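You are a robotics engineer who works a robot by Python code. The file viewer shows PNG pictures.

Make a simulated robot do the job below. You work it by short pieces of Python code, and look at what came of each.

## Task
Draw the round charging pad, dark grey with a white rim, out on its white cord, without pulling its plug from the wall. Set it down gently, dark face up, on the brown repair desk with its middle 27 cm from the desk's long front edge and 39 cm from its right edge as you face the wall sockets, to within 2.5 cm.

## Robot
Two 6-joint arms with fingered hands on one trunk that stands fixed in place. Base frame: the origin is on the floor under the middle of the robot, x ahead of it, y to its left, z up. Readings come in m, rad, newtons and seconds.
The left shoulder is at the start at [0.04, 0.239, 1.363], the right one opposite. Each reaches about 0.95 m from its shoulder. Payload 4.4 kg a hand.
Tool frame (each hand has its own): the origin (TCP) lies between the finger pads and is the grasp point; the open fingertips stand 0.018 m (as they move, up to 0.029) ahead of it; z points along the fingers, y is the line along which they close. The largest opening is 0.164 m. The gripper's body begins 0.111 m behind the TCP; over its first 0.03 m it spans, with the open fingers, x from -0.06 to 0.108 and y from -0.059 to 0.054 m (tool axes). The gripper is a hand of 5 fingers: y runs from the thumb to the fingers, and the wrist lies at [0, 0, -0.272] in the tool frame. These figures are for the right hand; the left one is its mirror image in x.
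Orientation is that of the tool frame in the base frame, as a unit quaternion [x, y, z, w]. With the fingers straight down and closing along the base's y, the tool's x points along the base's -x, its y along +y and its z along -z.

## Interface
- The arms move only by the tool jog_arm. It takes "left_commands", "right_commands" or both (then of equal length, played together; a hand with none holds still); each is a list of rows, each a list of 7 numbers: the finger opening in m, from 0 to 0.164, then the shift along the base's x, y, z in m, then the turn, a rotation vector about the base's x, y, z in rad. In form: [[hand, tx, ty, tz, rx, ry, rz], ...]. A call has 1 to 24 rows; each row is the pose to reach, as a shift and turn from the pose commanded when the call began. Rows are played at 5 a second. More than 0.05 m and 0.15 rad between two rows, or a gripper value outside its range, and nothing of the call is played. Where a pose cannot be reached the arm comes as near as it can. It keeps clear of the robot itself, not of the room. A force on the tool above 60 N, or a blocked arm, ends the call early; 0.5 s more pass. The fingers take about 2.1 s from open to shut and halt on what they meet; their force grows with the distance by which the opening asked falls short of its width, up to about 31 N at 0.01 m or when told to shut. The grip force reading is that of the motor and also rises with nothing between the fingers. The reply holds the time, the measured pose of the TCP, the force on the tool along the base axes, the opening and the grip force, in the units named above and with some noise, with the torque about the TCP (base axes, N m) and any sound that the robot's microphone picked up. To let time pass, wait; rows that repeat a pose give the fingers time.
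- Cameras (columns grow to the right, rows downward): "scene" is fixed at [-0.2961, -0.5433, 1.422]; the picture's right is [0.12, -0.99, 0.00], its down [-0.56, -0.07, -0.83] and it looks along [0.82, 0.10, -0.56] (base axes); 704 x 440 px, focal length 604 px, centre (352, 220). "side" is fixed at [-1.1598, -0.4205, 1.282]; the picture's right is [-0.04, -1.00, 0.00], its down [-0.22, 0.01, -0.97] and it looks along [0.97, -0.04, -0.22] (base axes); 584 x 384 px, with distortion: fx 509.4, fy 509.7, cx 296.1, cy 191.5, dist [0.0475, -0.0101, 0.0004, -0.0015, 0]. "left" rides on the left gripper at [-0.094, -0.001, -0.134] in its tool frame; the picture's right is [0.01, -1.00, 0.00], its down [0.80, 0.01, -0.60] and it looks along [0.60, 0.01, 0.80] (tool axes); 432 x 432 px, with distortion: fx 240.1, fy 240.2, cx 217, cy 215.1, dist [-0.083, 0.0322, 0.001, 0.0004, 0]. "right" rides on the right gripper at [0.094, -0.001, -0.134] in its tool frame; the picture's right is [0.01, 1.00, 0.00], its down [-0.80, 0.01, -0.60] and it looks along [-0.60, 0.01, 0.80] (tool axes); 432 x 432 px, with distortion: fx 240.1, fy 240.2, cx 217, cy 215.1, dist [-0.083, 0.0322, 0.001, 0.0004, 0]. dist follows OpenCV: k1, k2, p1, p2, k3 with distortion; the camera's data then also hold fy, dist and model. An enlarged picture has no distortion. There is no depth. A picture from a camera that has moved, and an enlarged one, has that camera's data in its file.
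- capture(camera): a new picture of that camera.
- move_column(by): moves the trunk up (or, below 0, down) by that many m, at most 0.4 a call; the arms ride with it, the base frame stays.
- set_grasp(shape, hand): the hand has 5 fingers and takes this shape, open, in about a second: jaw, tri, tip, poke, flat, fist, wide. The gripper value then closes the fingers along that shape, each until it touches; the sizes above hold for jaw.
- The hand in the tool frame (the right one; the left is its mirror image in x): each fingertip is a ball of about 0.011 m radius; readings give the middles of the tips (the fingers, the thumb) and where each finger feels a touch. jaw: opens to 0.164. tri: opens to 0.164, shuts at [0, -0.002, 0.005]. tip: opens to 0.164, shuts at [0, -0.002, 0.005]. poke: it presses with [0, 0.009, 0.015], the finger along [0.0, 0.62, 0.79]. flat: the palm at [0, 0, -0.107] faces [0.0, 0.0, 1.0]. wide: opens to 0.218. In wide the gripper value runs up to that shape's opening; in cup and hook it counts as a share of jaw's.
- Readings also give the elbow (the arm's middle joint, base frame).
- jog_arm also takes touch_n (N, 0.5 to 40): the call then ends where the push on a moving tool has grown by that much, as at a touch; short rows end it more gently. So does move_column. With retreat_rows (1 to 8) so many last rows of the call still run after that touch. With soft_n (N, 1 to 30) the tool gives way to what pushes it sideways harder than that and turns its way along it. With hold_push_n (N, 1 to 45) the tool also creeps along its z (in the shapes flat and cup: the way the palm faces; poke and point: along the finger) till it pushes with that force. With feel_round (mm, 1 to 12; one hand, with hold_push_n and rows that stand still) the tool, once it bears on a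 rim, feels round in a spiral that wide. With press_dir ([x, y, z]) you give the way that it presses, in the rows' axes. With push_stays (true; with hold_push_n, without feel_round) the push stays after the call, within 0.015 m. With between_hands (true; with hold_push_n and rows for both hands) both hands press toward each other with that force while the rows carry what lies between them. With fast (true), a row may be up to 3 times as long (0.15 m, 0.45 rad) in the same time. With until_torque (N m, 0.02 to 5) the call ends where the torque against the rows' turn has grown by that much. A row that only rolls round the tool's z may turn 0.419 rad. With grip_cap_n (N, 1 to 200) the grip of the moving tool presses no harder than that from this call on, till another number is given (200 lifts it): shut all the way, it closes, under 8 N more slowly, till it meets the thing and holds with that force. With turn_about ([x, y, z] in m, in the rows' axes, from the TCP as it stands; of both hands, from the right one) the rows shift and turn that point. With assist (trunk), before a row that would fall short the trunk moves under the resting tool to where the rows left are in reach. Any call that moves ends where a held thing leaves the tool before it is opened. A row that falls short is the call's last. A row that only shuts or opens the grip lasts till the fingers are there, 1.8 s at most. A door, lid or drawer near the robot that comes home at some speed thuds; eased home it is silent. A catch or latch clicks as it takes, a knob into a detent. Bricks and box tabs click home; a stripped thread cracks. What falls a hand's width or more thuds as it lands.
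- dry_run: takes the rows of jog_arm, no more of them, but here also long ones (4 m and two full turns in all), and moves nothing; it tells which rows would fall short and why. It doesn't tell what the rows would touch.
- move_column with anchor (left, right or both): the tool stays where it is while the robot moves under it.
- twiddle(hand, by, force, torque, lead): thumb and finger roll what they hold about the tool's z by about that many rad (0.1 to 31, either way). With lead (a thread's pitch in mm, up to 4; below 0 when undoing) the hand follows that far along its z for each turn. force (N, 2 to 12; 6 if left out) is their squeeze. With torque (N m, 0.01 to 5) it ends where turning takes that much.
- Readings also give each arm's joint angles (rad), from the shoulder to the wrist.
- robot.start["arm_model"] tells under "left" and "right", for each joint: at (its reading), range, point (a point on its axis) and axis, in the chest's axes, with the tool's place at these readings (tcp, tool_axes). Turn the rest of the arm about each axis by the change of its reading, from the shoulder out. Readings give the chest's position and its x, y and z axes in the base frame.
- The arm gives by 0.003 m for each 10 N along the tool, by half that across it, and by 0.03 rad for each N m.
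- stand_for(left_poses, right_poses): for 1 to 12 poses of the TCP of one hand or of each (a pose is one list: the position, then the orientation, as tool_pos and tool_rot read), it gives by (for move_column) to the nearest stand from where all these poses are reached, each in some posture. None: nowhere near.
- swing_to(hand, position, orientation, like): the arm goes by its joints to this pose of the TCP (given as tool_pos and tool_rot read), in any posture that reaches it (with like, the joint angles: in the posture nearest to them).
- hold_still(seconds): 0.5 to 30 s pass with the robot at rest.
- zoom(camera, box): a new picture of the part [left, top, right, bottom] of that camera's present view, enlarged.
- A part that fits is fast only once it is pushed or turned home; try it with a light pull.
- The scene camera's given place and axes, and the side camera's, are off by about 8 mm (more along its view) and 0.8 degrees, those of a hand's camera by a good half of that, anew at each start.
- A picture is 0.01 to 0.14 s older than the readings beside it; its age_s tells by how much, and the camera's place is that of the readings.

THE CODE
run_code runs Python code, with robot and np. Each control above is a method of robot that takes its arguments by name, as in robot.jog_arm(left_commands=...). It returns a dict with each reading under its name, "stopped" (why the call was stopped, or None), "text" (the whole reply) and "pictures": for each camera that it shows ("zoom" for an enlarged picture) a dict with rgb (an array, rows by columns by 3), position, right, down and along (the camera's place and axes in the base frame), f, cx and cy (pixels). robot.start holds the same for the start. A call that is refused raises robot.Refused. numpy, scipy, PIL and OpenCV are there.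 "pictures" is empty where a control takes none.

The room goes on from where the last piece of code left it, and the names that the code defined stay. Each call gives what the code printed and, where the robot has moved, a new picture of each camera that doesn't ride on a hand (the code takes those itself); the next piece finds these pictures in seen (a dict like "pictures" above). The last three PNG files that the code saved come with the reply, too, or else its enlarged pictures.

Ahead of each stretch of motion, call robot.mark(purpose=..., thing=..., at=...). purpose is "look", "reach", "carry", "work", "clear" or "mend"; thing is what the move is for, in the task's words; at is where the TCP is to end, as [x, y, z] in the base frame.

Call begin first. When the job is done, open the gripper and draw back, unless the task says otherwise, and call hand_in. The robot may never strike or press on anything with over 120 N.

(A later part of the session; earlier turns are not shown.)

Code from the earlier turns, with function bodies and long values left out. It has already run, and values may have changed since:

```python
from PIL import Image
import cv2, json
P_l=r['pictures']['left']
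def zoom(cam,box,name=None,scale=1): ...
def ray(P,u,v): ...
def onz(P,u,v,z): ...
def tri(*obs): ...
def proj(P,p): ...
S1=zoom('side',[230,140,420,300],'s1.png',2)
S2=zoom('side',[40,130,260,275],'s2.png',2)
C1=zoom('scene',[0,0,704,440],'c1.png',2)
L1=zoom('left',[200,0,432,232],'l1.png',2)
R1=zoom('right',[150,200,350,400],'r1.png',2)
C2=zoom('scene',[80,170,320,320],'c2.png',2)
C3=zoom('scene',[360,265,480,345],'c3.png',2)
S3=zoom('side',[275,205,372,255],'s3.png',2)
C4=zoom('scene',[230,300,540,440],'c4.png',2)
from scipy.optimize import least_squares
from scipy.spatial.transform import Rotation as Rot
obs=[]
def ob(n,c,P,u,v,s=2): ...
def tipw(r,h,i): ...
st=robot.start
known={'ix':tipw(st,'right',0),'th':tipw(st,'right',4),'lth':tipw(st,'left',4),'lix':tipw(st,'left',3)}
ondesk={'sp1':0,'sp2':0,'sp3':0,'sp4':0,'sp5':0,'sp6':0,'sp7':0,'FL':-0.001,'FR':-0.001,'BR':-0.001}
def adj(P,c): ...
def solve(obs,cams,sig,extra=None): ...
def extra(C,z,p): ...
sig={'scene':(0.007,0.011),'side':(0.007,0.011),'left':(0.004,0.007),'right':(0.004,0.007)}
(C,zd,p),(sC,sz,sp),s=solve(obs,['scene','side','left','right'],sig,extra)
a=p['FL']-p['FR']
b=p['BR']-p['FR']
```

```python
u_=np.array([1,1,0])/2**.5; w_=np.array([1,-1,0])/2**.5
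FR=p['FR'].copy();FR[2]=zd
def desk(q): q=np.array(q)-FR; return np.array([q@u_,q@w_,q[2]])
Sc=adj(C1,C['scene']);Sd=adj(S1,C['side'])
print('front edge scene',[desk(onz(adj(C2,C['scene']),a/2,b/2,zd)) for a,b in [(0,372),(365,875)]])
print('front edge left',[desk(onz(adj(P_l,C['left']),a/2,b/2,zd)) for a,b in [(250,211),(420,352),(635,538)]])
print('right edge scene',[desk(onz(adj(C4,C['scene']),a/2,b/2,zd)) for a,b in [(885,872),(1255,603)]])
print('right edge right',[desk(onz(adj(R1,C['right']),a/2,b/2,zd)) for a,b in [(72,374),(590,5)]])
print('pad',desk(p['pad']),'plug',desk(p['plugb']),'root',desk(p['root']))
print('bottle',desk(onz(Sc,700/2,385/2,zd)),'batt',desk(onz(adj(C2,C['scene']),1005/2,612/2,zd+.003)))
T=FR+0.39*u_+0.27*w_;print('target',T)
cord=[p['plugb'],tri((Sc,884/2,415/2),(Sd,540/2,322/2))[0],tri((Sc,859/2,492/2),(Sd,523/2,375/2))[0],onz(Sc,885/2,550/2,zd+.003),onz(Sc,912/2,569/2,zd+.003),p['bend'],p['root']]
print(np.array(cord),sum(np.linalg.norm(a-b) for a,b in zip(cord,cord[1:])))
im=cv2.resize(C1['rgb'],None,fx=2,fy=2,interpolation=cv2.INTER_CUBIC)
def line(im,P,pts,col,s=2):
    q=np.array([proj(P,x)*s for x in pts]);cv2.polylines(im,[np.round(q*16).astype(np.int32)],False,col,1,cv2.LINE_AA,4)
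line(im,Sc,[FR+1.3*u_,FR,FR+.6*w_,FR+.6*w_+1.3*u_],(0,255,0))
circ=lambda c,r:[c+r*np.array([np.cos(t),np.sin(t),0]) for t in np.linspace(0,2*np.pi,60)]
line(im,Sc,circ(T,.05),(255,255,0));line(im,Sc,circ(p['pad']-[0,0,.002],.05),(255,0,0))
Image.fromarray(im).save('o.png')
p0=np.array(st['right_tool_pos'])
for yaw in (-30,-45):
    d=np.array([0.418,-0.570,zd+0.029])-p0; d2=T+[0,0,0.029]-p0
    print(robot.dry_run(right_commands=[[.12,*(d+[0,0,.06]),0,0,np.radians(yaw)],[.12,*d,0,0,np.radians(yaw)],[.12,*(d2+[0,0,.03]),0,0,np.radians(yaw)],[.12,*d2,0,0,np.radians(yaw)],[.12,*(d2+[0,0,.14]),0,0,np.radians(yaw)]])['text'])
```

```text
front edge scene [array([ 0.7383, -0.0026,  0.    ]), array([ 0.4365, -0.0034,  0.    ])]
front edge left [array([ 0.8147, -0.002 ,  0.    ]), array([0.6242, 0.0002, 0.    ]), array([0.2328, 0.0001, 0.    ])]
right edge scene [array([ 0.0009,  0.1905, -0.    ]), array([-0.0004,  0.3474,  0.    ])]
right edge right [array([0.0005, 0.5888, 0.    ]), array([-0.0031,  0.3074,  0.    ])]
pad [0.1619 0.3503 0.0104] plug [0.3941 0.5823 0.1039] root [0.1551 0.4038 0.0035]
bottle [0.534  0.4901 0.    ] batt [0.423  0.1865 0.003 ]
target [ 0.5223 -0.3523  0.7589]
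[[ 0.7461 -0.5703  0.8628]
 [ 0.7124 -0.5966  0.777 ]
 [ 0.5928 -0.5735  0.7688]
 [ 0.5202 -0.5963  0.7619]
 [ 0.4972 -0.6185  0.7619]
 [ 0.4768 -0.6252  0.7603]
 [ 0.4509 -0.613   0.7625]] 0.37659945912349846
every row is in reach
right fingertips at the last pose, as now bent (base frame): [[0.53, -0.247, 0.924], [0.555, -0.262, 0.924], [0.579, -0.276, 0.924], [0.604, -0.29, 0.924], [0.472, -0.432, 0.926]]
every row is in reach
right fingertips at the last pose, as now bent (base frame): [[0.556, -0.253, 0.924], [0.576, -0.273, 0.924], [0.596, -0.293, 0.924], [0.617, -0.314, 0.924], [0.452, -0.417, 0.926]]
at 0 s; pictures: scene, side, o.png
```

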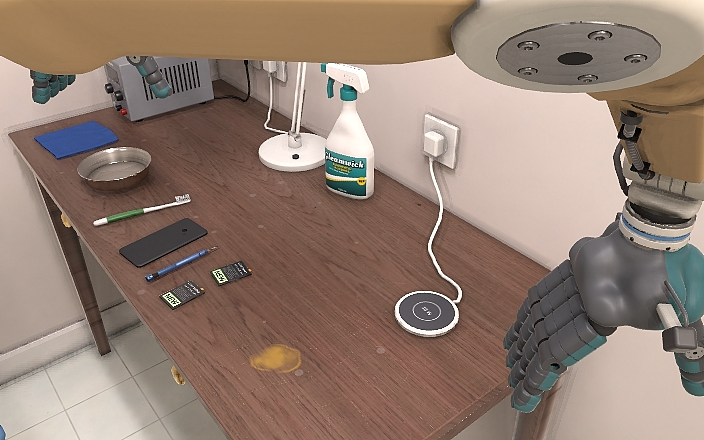

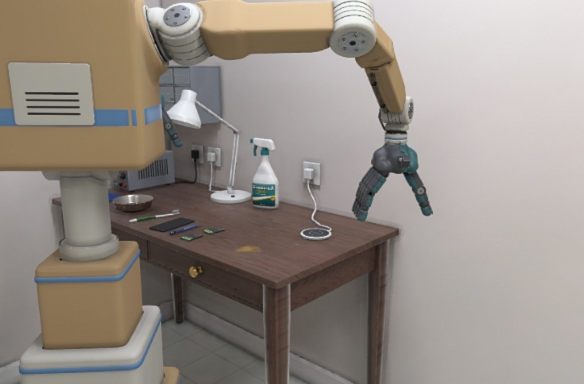

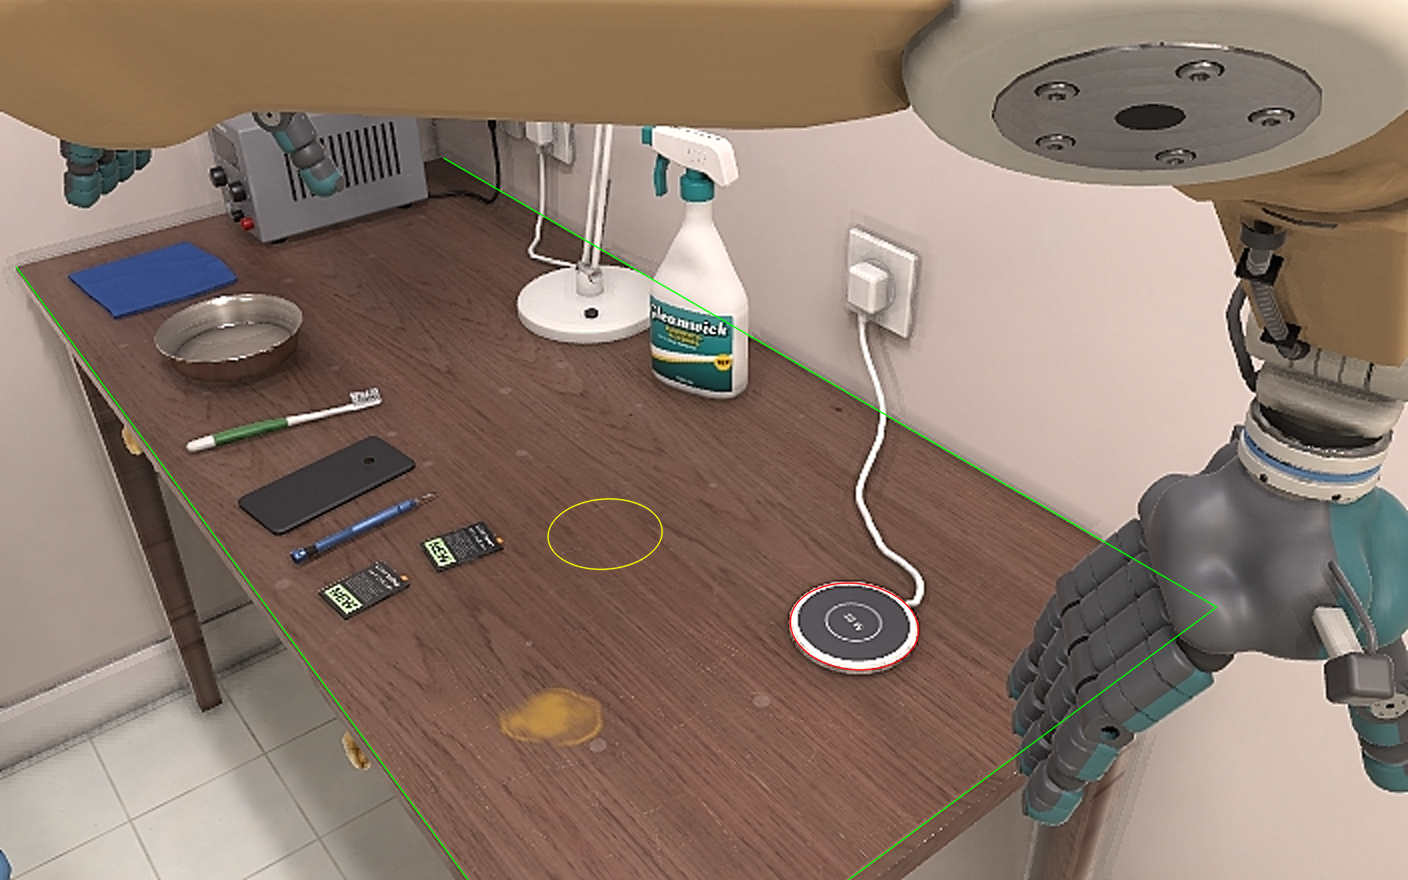

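```python
def show(r,h='right'):
    print('stopped',r['stopped'],'t',r['time_s'])
    for k in r:
        if k.startswith(h) or k in('sound','sounds'): print(' ',k,r[k])
    print('  tips world',np.array([tipw(r,h,i) for i in range(5)]))
ss=lambda t:t*t*(3-2*t)
goal=np.array([p['pad'][0],p['pad'][1],zd+0.029+0.04])
d=goal-p0;N=12;rows=[]
for i in range(1,N+1):
    t=i/N;s_=ss(t);sz_=ss(t**1.8)
    rows.append([0.164+(0.124-0.164)*s_,d[0]*s_,d[1]*s_,d[2]*sz_,0,0,np.radians(-45)*s_])
robot.mark(purpose='reach',thing='round charging pad',at=goal.tolist())
r=robot.jog_arm(right_commands=rows);show(r);rA=r
H1=robot.capture(camera='right')['pictures']['right']
Image.fromarray(H1['rgb']).resize((1296,1296),Image.LANCZOS).save('h1.png')
print({a:b for a,b in H1.items() if a!='rgb'})
```

```text
stopped None t 3.7
  right_tool_pos [0.4155, -0.5662, 0.8311]
  right_tool_rot [0.383, 0.924, 0.003, -0.001]
  right_ft_force [-0.3, -0.3, -1.0]
  right_wrist_torque [0.01, 0.04, -0.02]
  right_width 0.1245
  right_gripper_force 0.2
  right_shape jaw
  right_fingertips [[0.0426, 0.0729, 0.0075], [0.0147, 0.0732, 0.0076], [-0.0142, 0.0727, 0.0072], [-0.0434, 0.0735, 0.0071], [0.0005, -0.0758, 0.0045]]
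  right_joint angles [0.108, 0.874, 0.0, 1.415, -2.269, 1.562, 2.269]
  right_elbow [0.0862, -0.5144, 1.13]
  right joints allow a turn about the tool's z of [0.698, -5.236]
  tips world [[ 0.437  -0.4845  0.8241]
 [ 0.4569 -0.504   0.8239]
 [ 0.477  -0.5248  0.8242]
 [ 0.4982 -0.5449  0.8242]
 [ 0.3615 -0.6194  0.8262]]
{'position': array([ 0.3478, -0.5018,  0.9662]), 'right': array([0.6986, 0.7155, 0.0054]), 'down': array([ 0.5722, -0.5632,  0.5961]), 'along': array([ 0.4296, -0.4133, -0.8029]), 'f': 240.1, 'cx': 217.0, 'cy': 215.1, 'fy': 240.2, 'dist': array([-0.083 ,  0.0322,  0.001 ,  0.0004,  0.    ]), 'model': 'radial', 'age_s': 0.034}
at 4 s; pictures: scene, side, h1.png
```

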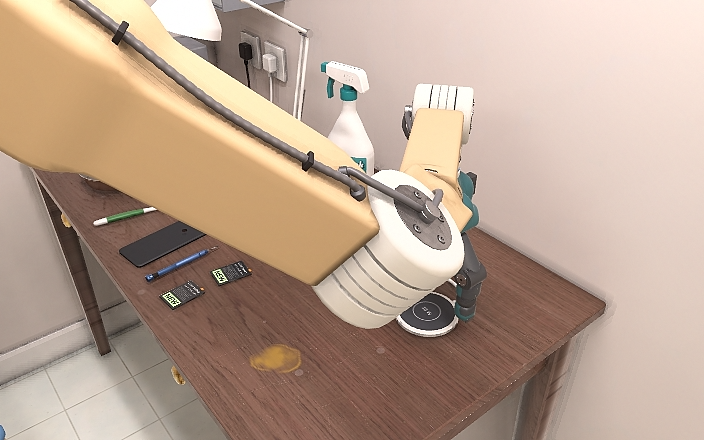

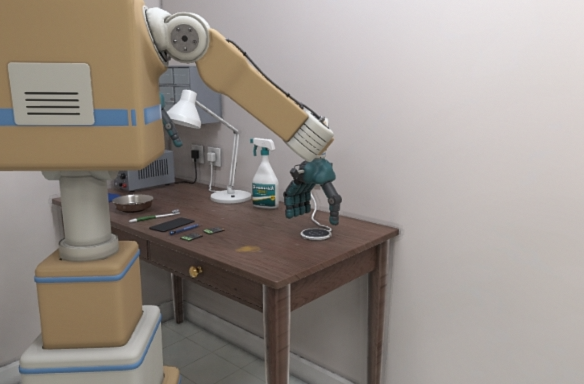

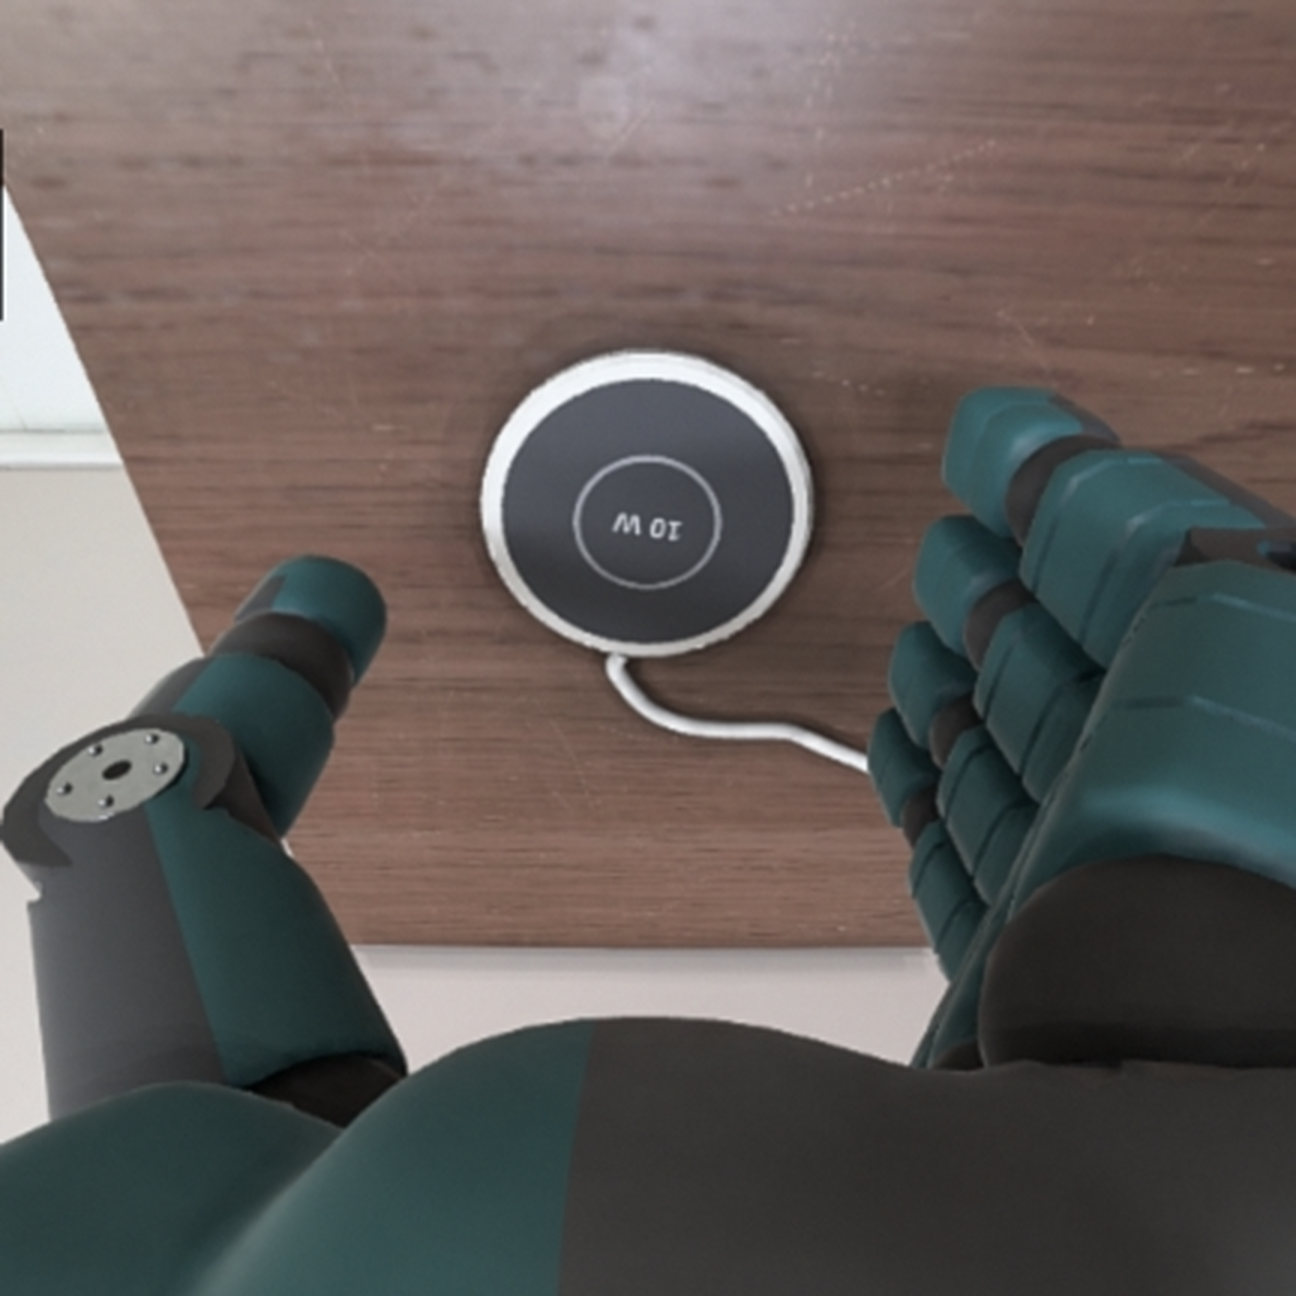

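```python
H1z=zoom('right',[140,95,300,255],'h1z.png',3)
C5=zoom('scene',[500,250,640,340],'c5.png',2)
S4=zoom('side',[270,180,366,244],'s4.png',2)
```

```text
h1z.png (432, 432, 3) 630.1 208.0 325.3
c5.png (440, 704, 3) 2955.1 -713.8 -146.7
s4.png (385, 584, 3) 3067.0 160.1 69.1
at 4 s; pictures: h1z.png, c5.png, s4.png
```

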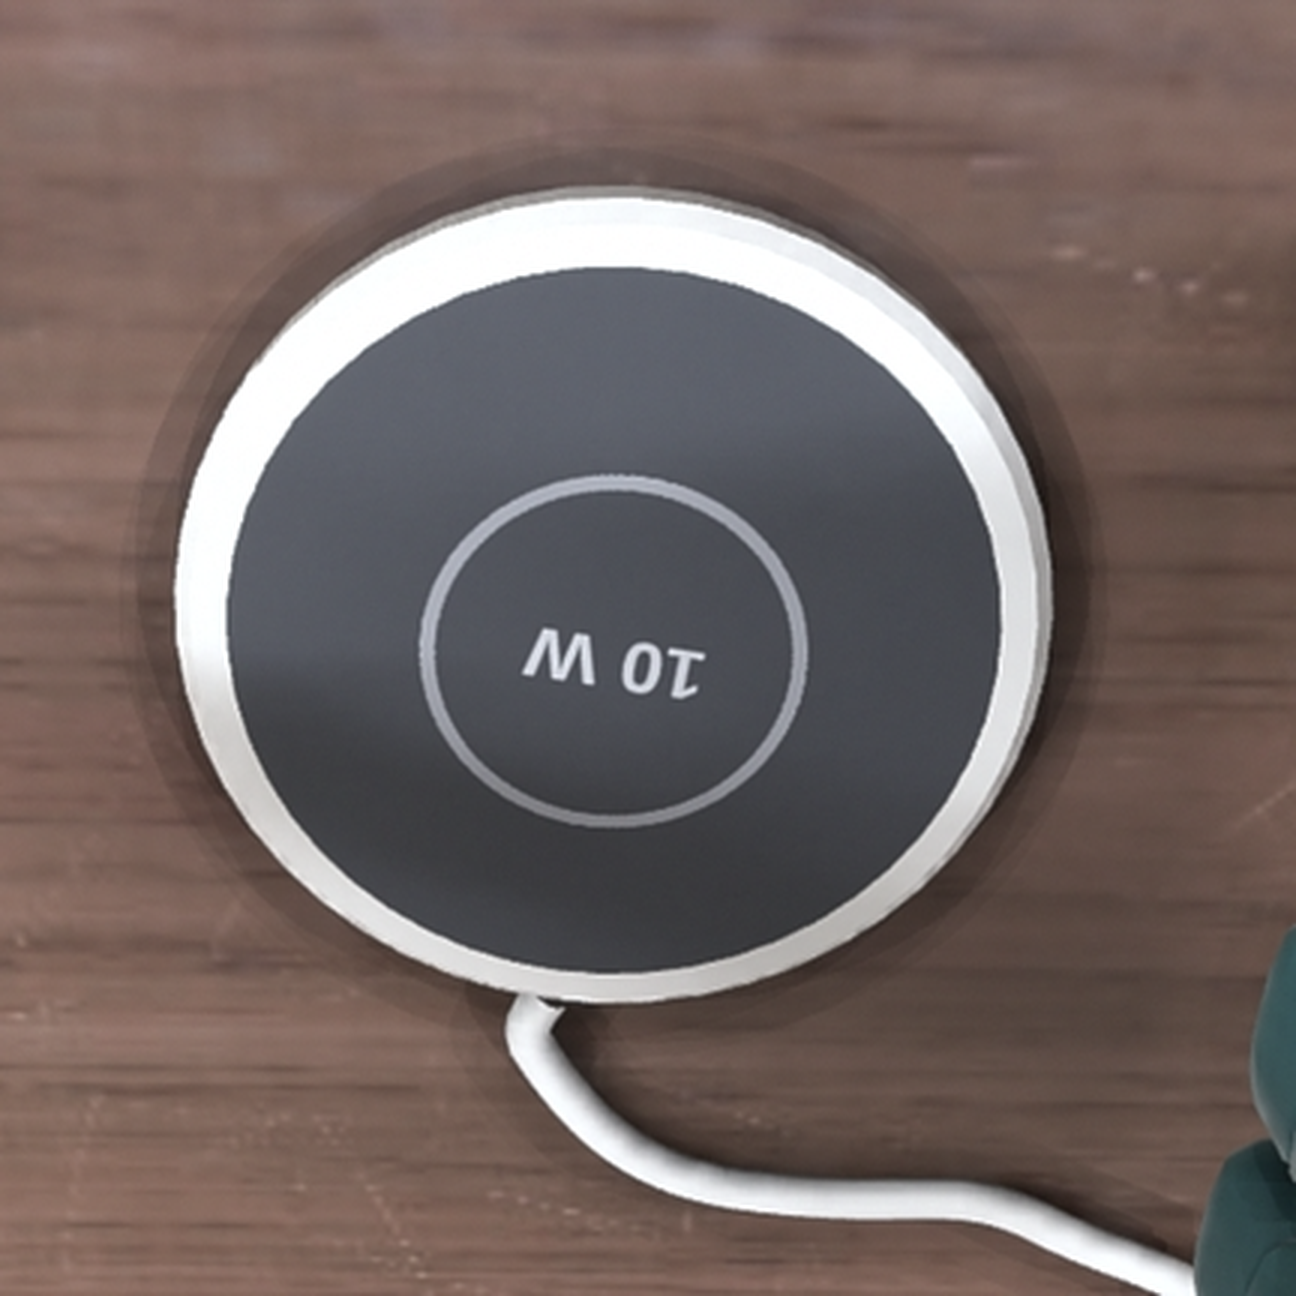

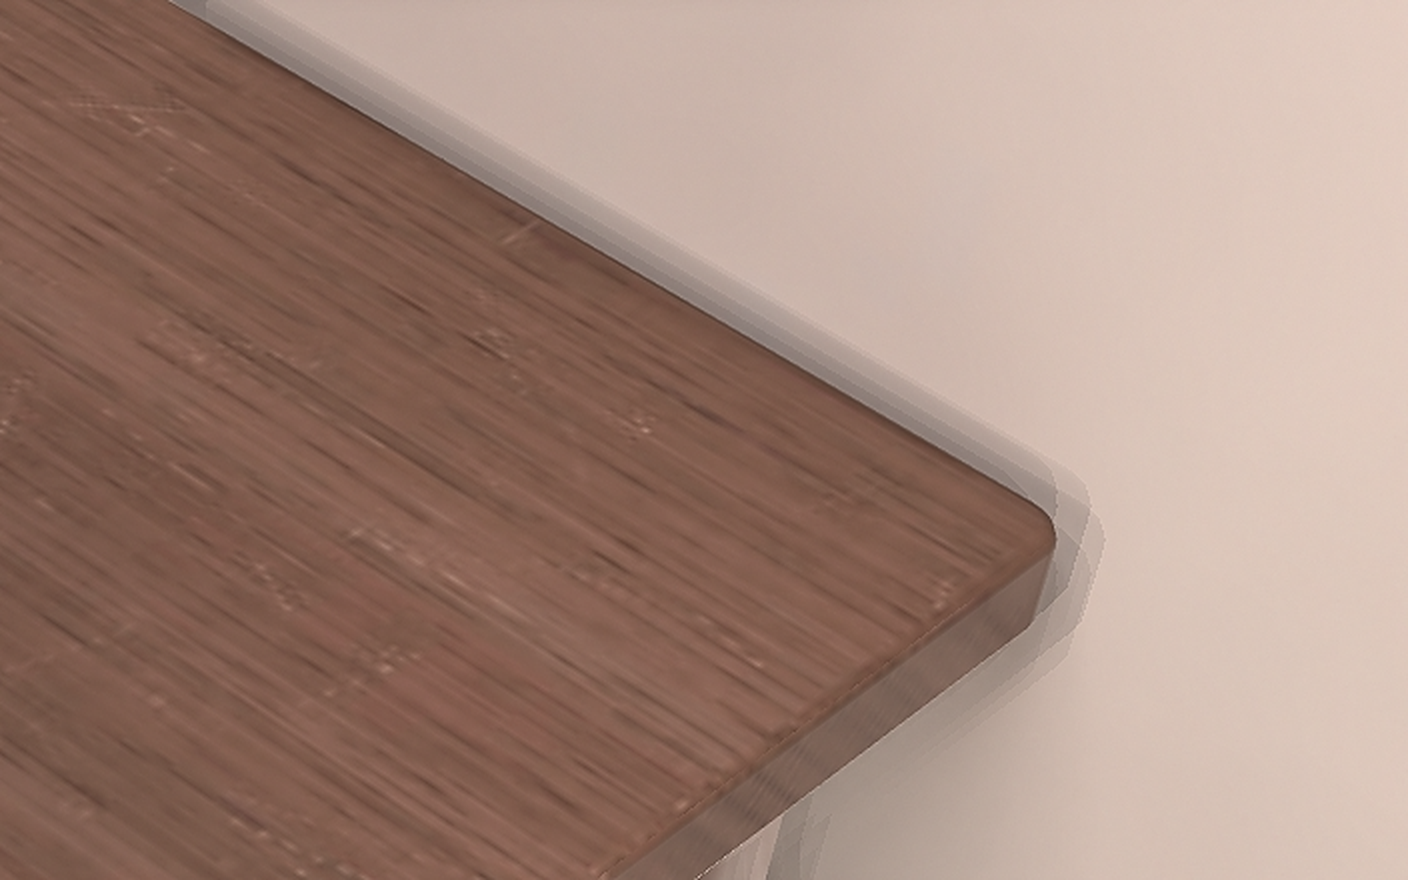

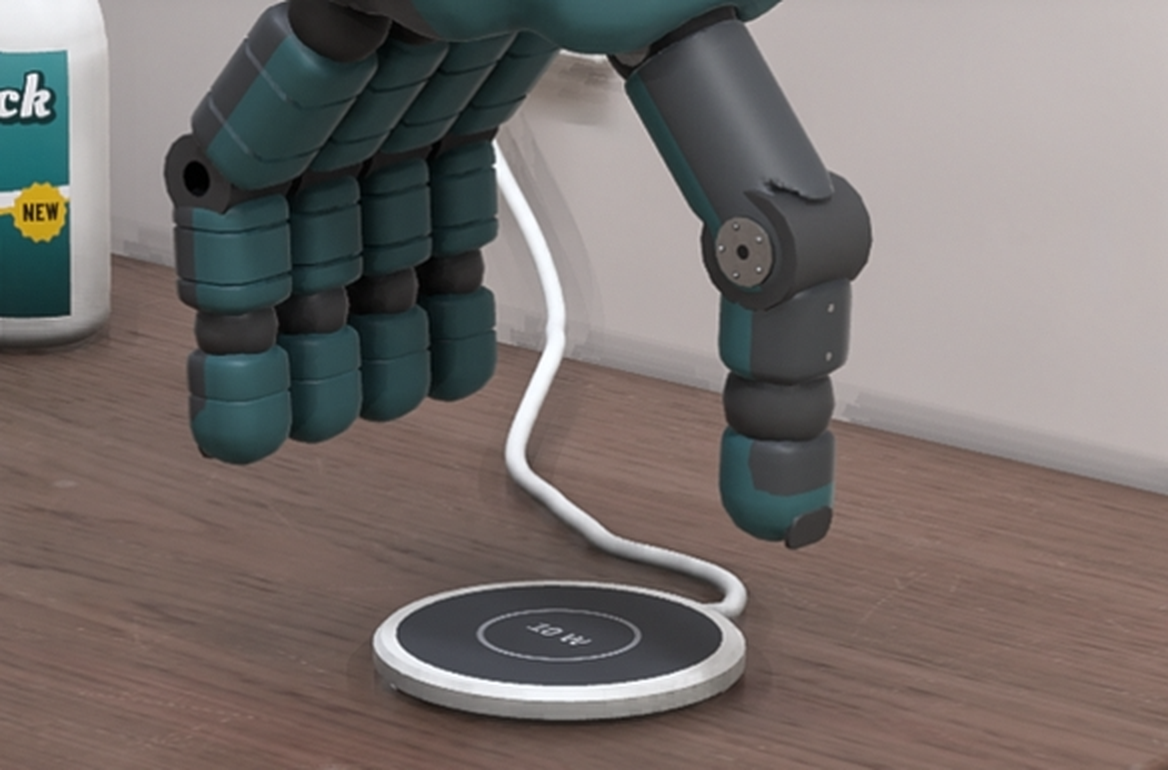

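```python
def adj(P,c):
    Q=dict(P);M=np.array([P['right'],P['down'],P['along']]).T;R=Rot.from_rotvec(M@c[3:])
    Q['position']=np.array(P['position'])+M@c[:3]
    for k in('right','down','along'):Q[k]=R.apply(P[k])
    return Q
obs0=list(obs)
ob('pad','right',H1z,614,661,3);ob('sp6','right',H1,605,101,3);ob('BR','scene',C5,1054,532)
ob('th2','side',S4,777,492);ob('ix2','side',S4,241,418)
known['th2']=tipw(rA,'right',4);known['ix2']=tipw(rA,'right',0)
(C,zd,p),(sC,sz,sp),s=solve(obs,['scene','side','left','right'],sig,extra)
print(zd,sz,s.cost)
for c in C:print(c,C[c])
for n in ['pad','FR','FL','BR','root','sp6','th2','ix2']:print(n,p[n],sp[n],known.get(n,''))
print(np.round(s.fun[:2*len(obs)].reshape(-1,2).__abs__().max(1),1))
Hq=adj(H1z,C['right'])
a,b=onz(Hq,174/3,600/3,p['pad'][2]-.002),onz(Hq,1052/3,600/3,p['pad'][2]-.002);print('diam',np.linalg.norm(a-b))
print('raw cam pad',onz(H1z,614/3,661/3,p['pad'][2]))
print('cord near fingers',[desk(onz(adj(H1,C['right']),a/3,b/3,zd+.003))-desk(p['pad']) for a,b in [(700,728),(785,732),(865,763)]])
print(rA['text'])
```

```text
0.7591848021371617 0.002247670051193292 10.718003179306576
scene [-0.0062  0.0086  0.0011  0.0082  0.0001  0.0071]
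side [ 0.0027 -0.0015  0.0036 -0.0078  0.0108  0.0037]
left [-0.0001  0.002   0.0004 -0.003  -0.0031  0.0003]
right [ 0.0005 -0.0026  0.0024  0.0075 -0.001  -0.0056]
pad [ 0.4169 -0.5693  0.7694] [0.0022 0.0018 0.0026] 
FR [ 0.0557 -0.4362  0.7581] [0.0035 0.0025 0.0023] 
FL [0.9705 0.4792 0.7582] [0.008  0.006  0.0024] 
BR [ 0.4763 -0.8561  0.7583] [0.0036 0.0023 0.0023] 
root [ 0.451  -0.612   0.7617] [0.0037 0.0021 0.0037] 
sp6 [ 0.3351 -0.5033  0.7593] [0.0023 0.0019 0.0023] 
th2 [ 0.3612 -0.6207  0.8256] [0.0048 0.0023 0.0027] [ 0.3615 -0.6194  0.8262]
ix2 [ 0.4374 -0.4849  0.8257] [0.0049 0.0022 0.0027] [ 0.437  -0.4845  0.8241]
[0.3 0.5 0.  0.4 0.2 0.3 0.2 0.2 0.2 0.4 0.1 1.1 0.3 0.1 0.4 0.  0.3 0.2
 0.3 0.1 0.5 0.4 0.4 0.3 1.  0.5 0.  0.5 0.3 0.3 0.4 0.4 0.2 0.4 0.6 0.3
 0.2 0.2 0.1 0.2 0.1 0.1 0.5 0.2 0.2 0.4 0.3 0.1 0.2 0.1 0.1 0.1 0.2 1.6
 1.1 0.5 0.3 0.3 1.  0.  0.3 0.6 0.3 0.1 0.  0.  0.1 0.1 0.1]
diam 0.0981117714945622
raw cam pad [ 0.4199 -0.5723  0.7694]
cord near fingers [array([ 0.021 ,  0.0876, -0.0072]), array([ 0.0535,  0.0893, -0.0072]), array([ 0.0875,  0.1057, -0.0072])]
time_s: 3.7
left_tool_pos: [0.6221, -0.013, 1.0393]
left_tool_rot: [0.0, 1.0, 0.002, -0.001]
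left_ft_force: [0.9, -0.7, 0.5]
left_wrist_torque: [0.02, 0.01, -0.01]
left_width: 0.1636
left_gripper_force: 0.0
left_shape: jaw
left_fingertips: [[-0.0434, 0.0927, 0.0059], [-0.0138, 0.0942, 0.0054], [0.0152, 0.0935, 0.0059], [0.0428, 0.0934, 0.0057], [-0.0003, -0.0968, 0.0029]]
left_joint angles: [1.103, -0.162, 0.0, 0.991, 0.077, -2.007, 2.016]
left_elbow: [0.3344, 0.1219, 1.203]
right_tool_pos: [0.4155, -0.5662, 0.8311]
right_tool_rot: [0.383, 0.924, 0.003, -0.001]
right_ft_force: [-0.3, -0.3, -1.0]
right_wrist_torque: [0.01, 0.04, -0.02]
right_width: 0.1245
right_gripper_force: 0.2
right_shape: jaw
right_fingertips: [[0.0426, 0.0729, 0.0075], [0.0147, 0.0732, 0.0076], [-0.0142, 0.0727, 0.0072], [-0.0434, 0.0735, 0.0071], [0.0005, -0.0758, 0.0045]]
right_joint angles: [0.108, 0.874, 0.0, 1.415, -2.269, 1.562, 2.269]
right_elbow: [0.0862, -0.5144, 1.13]
right joints allow a turn about the tool's z of: [0.698, -5.236]
trunk travel left (down, up): [-0.604, 0.138]
chest position: [0.0108, -0.006, 1.3511]
chest axes: [[0.9999, 0.0001, -0.0103], [0.0, 1.0, 0.0039], [0.0103, -0.0039, 0.9999]]
at 4 s; pictures: none, as the robot has not moved
```

```python
cur=np.array(rA['right_tool_pos'])
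g=np.array([0.4175,-0.570]);dxy=g-cur[:2]
zs=[0.822,0.810,0.798,0.789,0.784,0.781,0.7795,0.778,0.7765,0.775,0.7735,0.772,0.7705]
rows=[]
for i,z in enumerate(zs):
    k=min(1,(i+1)/3)
    rows.append([0.124-0.006*k,dxy[0]*k,dxy[1]*k,z-cur[2],*(0.016*k*w_)])
robot.mark(purpose='reach',thing='round charging pad',at=[g[0],g[1],0.776])
r=robot.jog_arm(right_commands=rows,touch_n=2.5);print(r['text']);show(r);rB=r
H2=robot.capture(camera='right')['pictures']['right']
Image.fromarray(H2['rgb']).resize((1296,1296),Image.LANCZOS).save('h2.png')
S5=zoom('side',[270,195,366,259],'s5.png',2)
```

```text
time_s: 7.1
left_tool_pos: [0.6223, -0.0132, 1.0393]
left_tool_rot: [0.0, 1.0, 0.002, -0.001]
left_ft_force: [0.0, 0.5, 0.3]
left_wrist_torque: [0.0, 0.0, 0.02]
left_width: 0.1636
left_gripper_force: 0.0
left_shape: jaw
left_fingertips: [[-0.0434, 0.0927, 0.0059], [-0.0138, 0.0942, 0.0054], [0.0152, 0.0935, 0.0059], [0.0428, 0.0934, 0.0057], [-0.0003, -0.0968, 0.0029]]
left_joint angles: [1.103, -0.162, 0.0, 0.991, 0.077, -2.007, 2.016]
left_elbow: [0.3344, 0.1219, 1.203]
right_tool_pos: [0.4176, -0.5716, 0.7782]
right_tool_rot: [0.382, 0.924, 0.005, 0.001]
right_ft_force: [-0.3, 0.5, 1.4]
right_wrist_torque: [-0.05, 0.06, 0.01]
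right_width: 0.1186
right_gripper_force: 0.1
right_shape: jaw
right_fingertips: [[0.0429, 0.0696, 0.0065], [0.0143, 0.07, 0.0074], [-0.0145, 0.0698, 0.0072], [-0.0436, 0.0708, 0.0066], [-0.0001, -0.0742, 0.0032]]
right_touch: [-, -, -, -, [-0.0021, -0.083, 0.0169]]
right_joint angles: [0.136, 0.785, 0.0, 1.26, -2.351, 1.466, 2.176]
right_elbow: [0.0935, -0.4908, 1.1094]
right joints allow a turn about the tool's z of: [0.698, -5.061]
trunk travel left (down, up): [-0.604, 0.138]
chest position: [0.011, -0.0059, 1.3511]
chest axes: [[0.9999, 0.0, -0.0104], [0.0, 1.0, 0.0038], [0.0104, -0.0038, 0.9999]]
stopped in row 10 (right hand): the force on the tool changed by as much as was asked; the commanded pose now lies on the row's line, as far along as the tool got
stopped stopped in row 10 (right hand): the force on the tool changed by as much as was asked; the commanded pose now lies on the row's line, as far along as the tool got t 7.1
  right_tool_pos [0.4176, -0.5716, 0.7782]
  right_tool_rot [0.382, 0.924, 0.005, 0.001]
  right_ft_force [-0.3, 0.5, 1.4]
  right_wrist_torque [-0.05, 0.06, 0.01]
  right_width 0.1186
  right_gripper_force 0.1
  right_shape jaw
  right_fingertips [[0.0429, 0.0696, 0.0065], [0.0143, 0.07, 0.0074], [-0.0145, 0.0698, 0.0072], [-0.0436, 0.0708, 0.0066], [-0.0001, -0.0742, 0.0032]]
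  right_touch [None, None, None, None, [-0.0021, -0.083, 0.0169]]
  right_joint angles [0.136, 0.785, 0.0, 1.26, -2.351, 1.466, 2.176]
  right_elbow [0.0935, -0.4908, 1.1094]
  right joints allow a turn about the tool's z of [0.698, -5.061]
  tips world [[ 0.4364 -0.492   0.7725]
 [ 0.4569 -0.5119  0.7715]
 [ 0.4772 -0.5324  0.7717]
 [ 0.4985 -0.5522  0.7722]
 [ 0.3653 -0.6242  0.7743]]
s5.png (385, 584, 3) 3067.0 160.1 -20.9
at 7 s; pictures: scene, side, h2.png, s5.png
```

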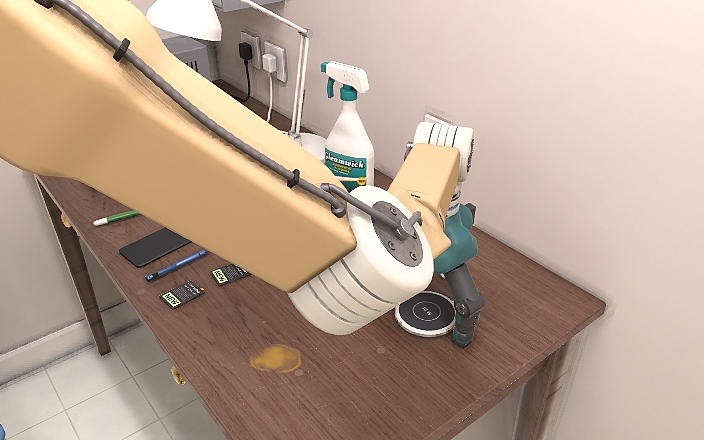

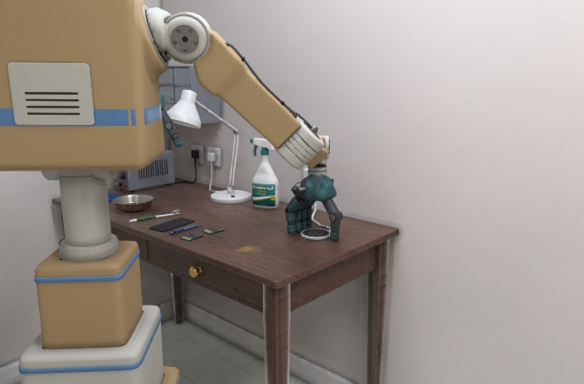

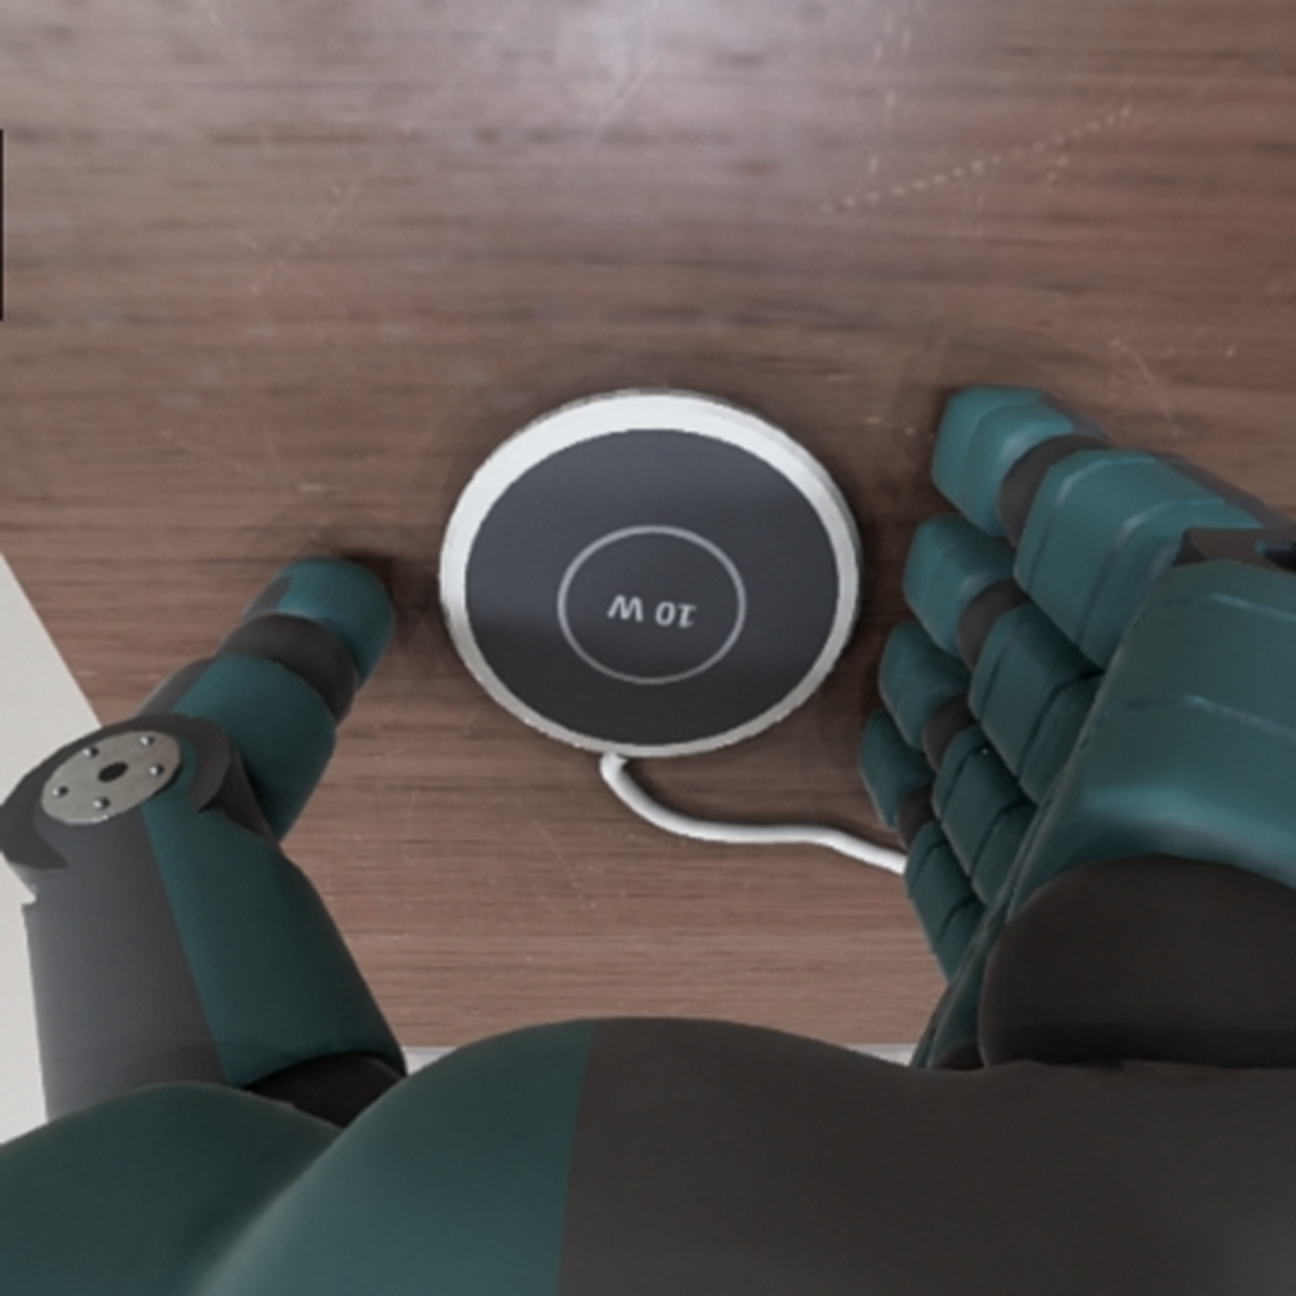

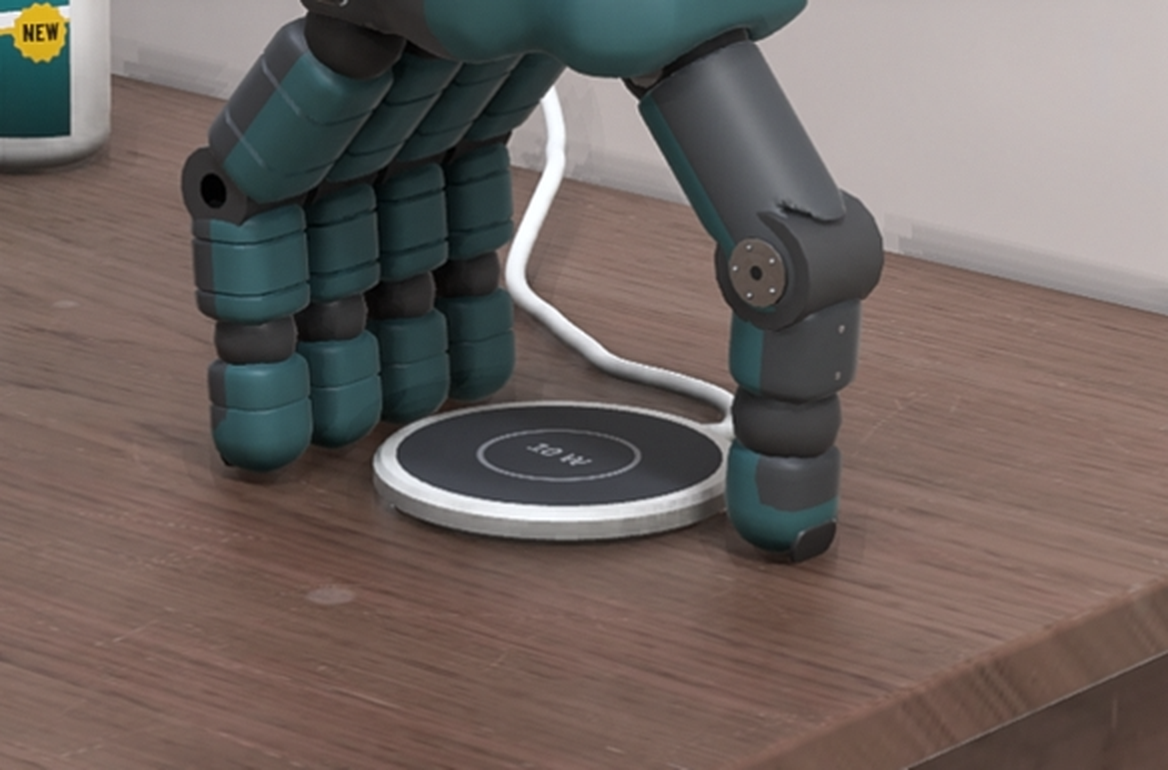

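```python
robot.mark(purpose='reach',thing='round charging pad',at=rB['right_tool_pos'])
r=robot.jog_arm(right_commands=[[0.106,0,0,0.0002,0,0,0],[0.0,0,0,0.0002,0,0,0]],grip_cap_n=12);show(r);rC=r
H3=robot.capture(camera='right')['pictures']['right']
Image.fromarray(H3['rgb']).resize((1296,1296),Image.LANCZOS).save('h3.png')
S6=zoom('side',[270,195,366,259],'s6.png',2)
```

```text
stopped None t 9.5
  right_tool_pos [0.4177, -0.5705, 0.7798]
  right_tool_rot [0.382, 0.924, 0.008, 0.001]
  right_ft_force [-0.1, 0.0, 3.1]
  right_wrist_torque [-0.16, 0.13, 0.01]
  right_width 0.0904
  right_gripper_force 0.0
  right_shape jaw
  right_fingertips [[0.0433, 0.0547, 0.007], [0.0142, 0.0547, 0.0076], [-0.0135, 0.055, 0.0069], [-0.0427, 0.0543, 0.0072], [-0.0004, -0.0622, 0.0022]]
  right_touch [None, [0.0108, 0.046, 0.0129], [-0.0122, 0.0454, 0.0119], None, [-0.0026, -0.0616, 0.0151]]
  right_joint angles [0.136, 0.789, 0.0, 1.26, -2.342, 1.464, 2.175]
  right_elbow [0.0951, -0.4915, 1.1092]
  right joints allow a turn about the tool's z of [0.698, -5.061]
  tips world [[ 0.4257 -0.5011  0.7738]
 [ 0.4463 -0.5216  0.7731]
 [ 0.4661 -0.541   0.7737]
 [ 0.4863 -0.5621  0.7733]
 [ 0.3741 -0.6148  0.7766]]
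s6.png (385, 584, 3) 3067.0 160.1 -20.9
at 10 s; pictures: scene, side, h3.png, s6.png
```

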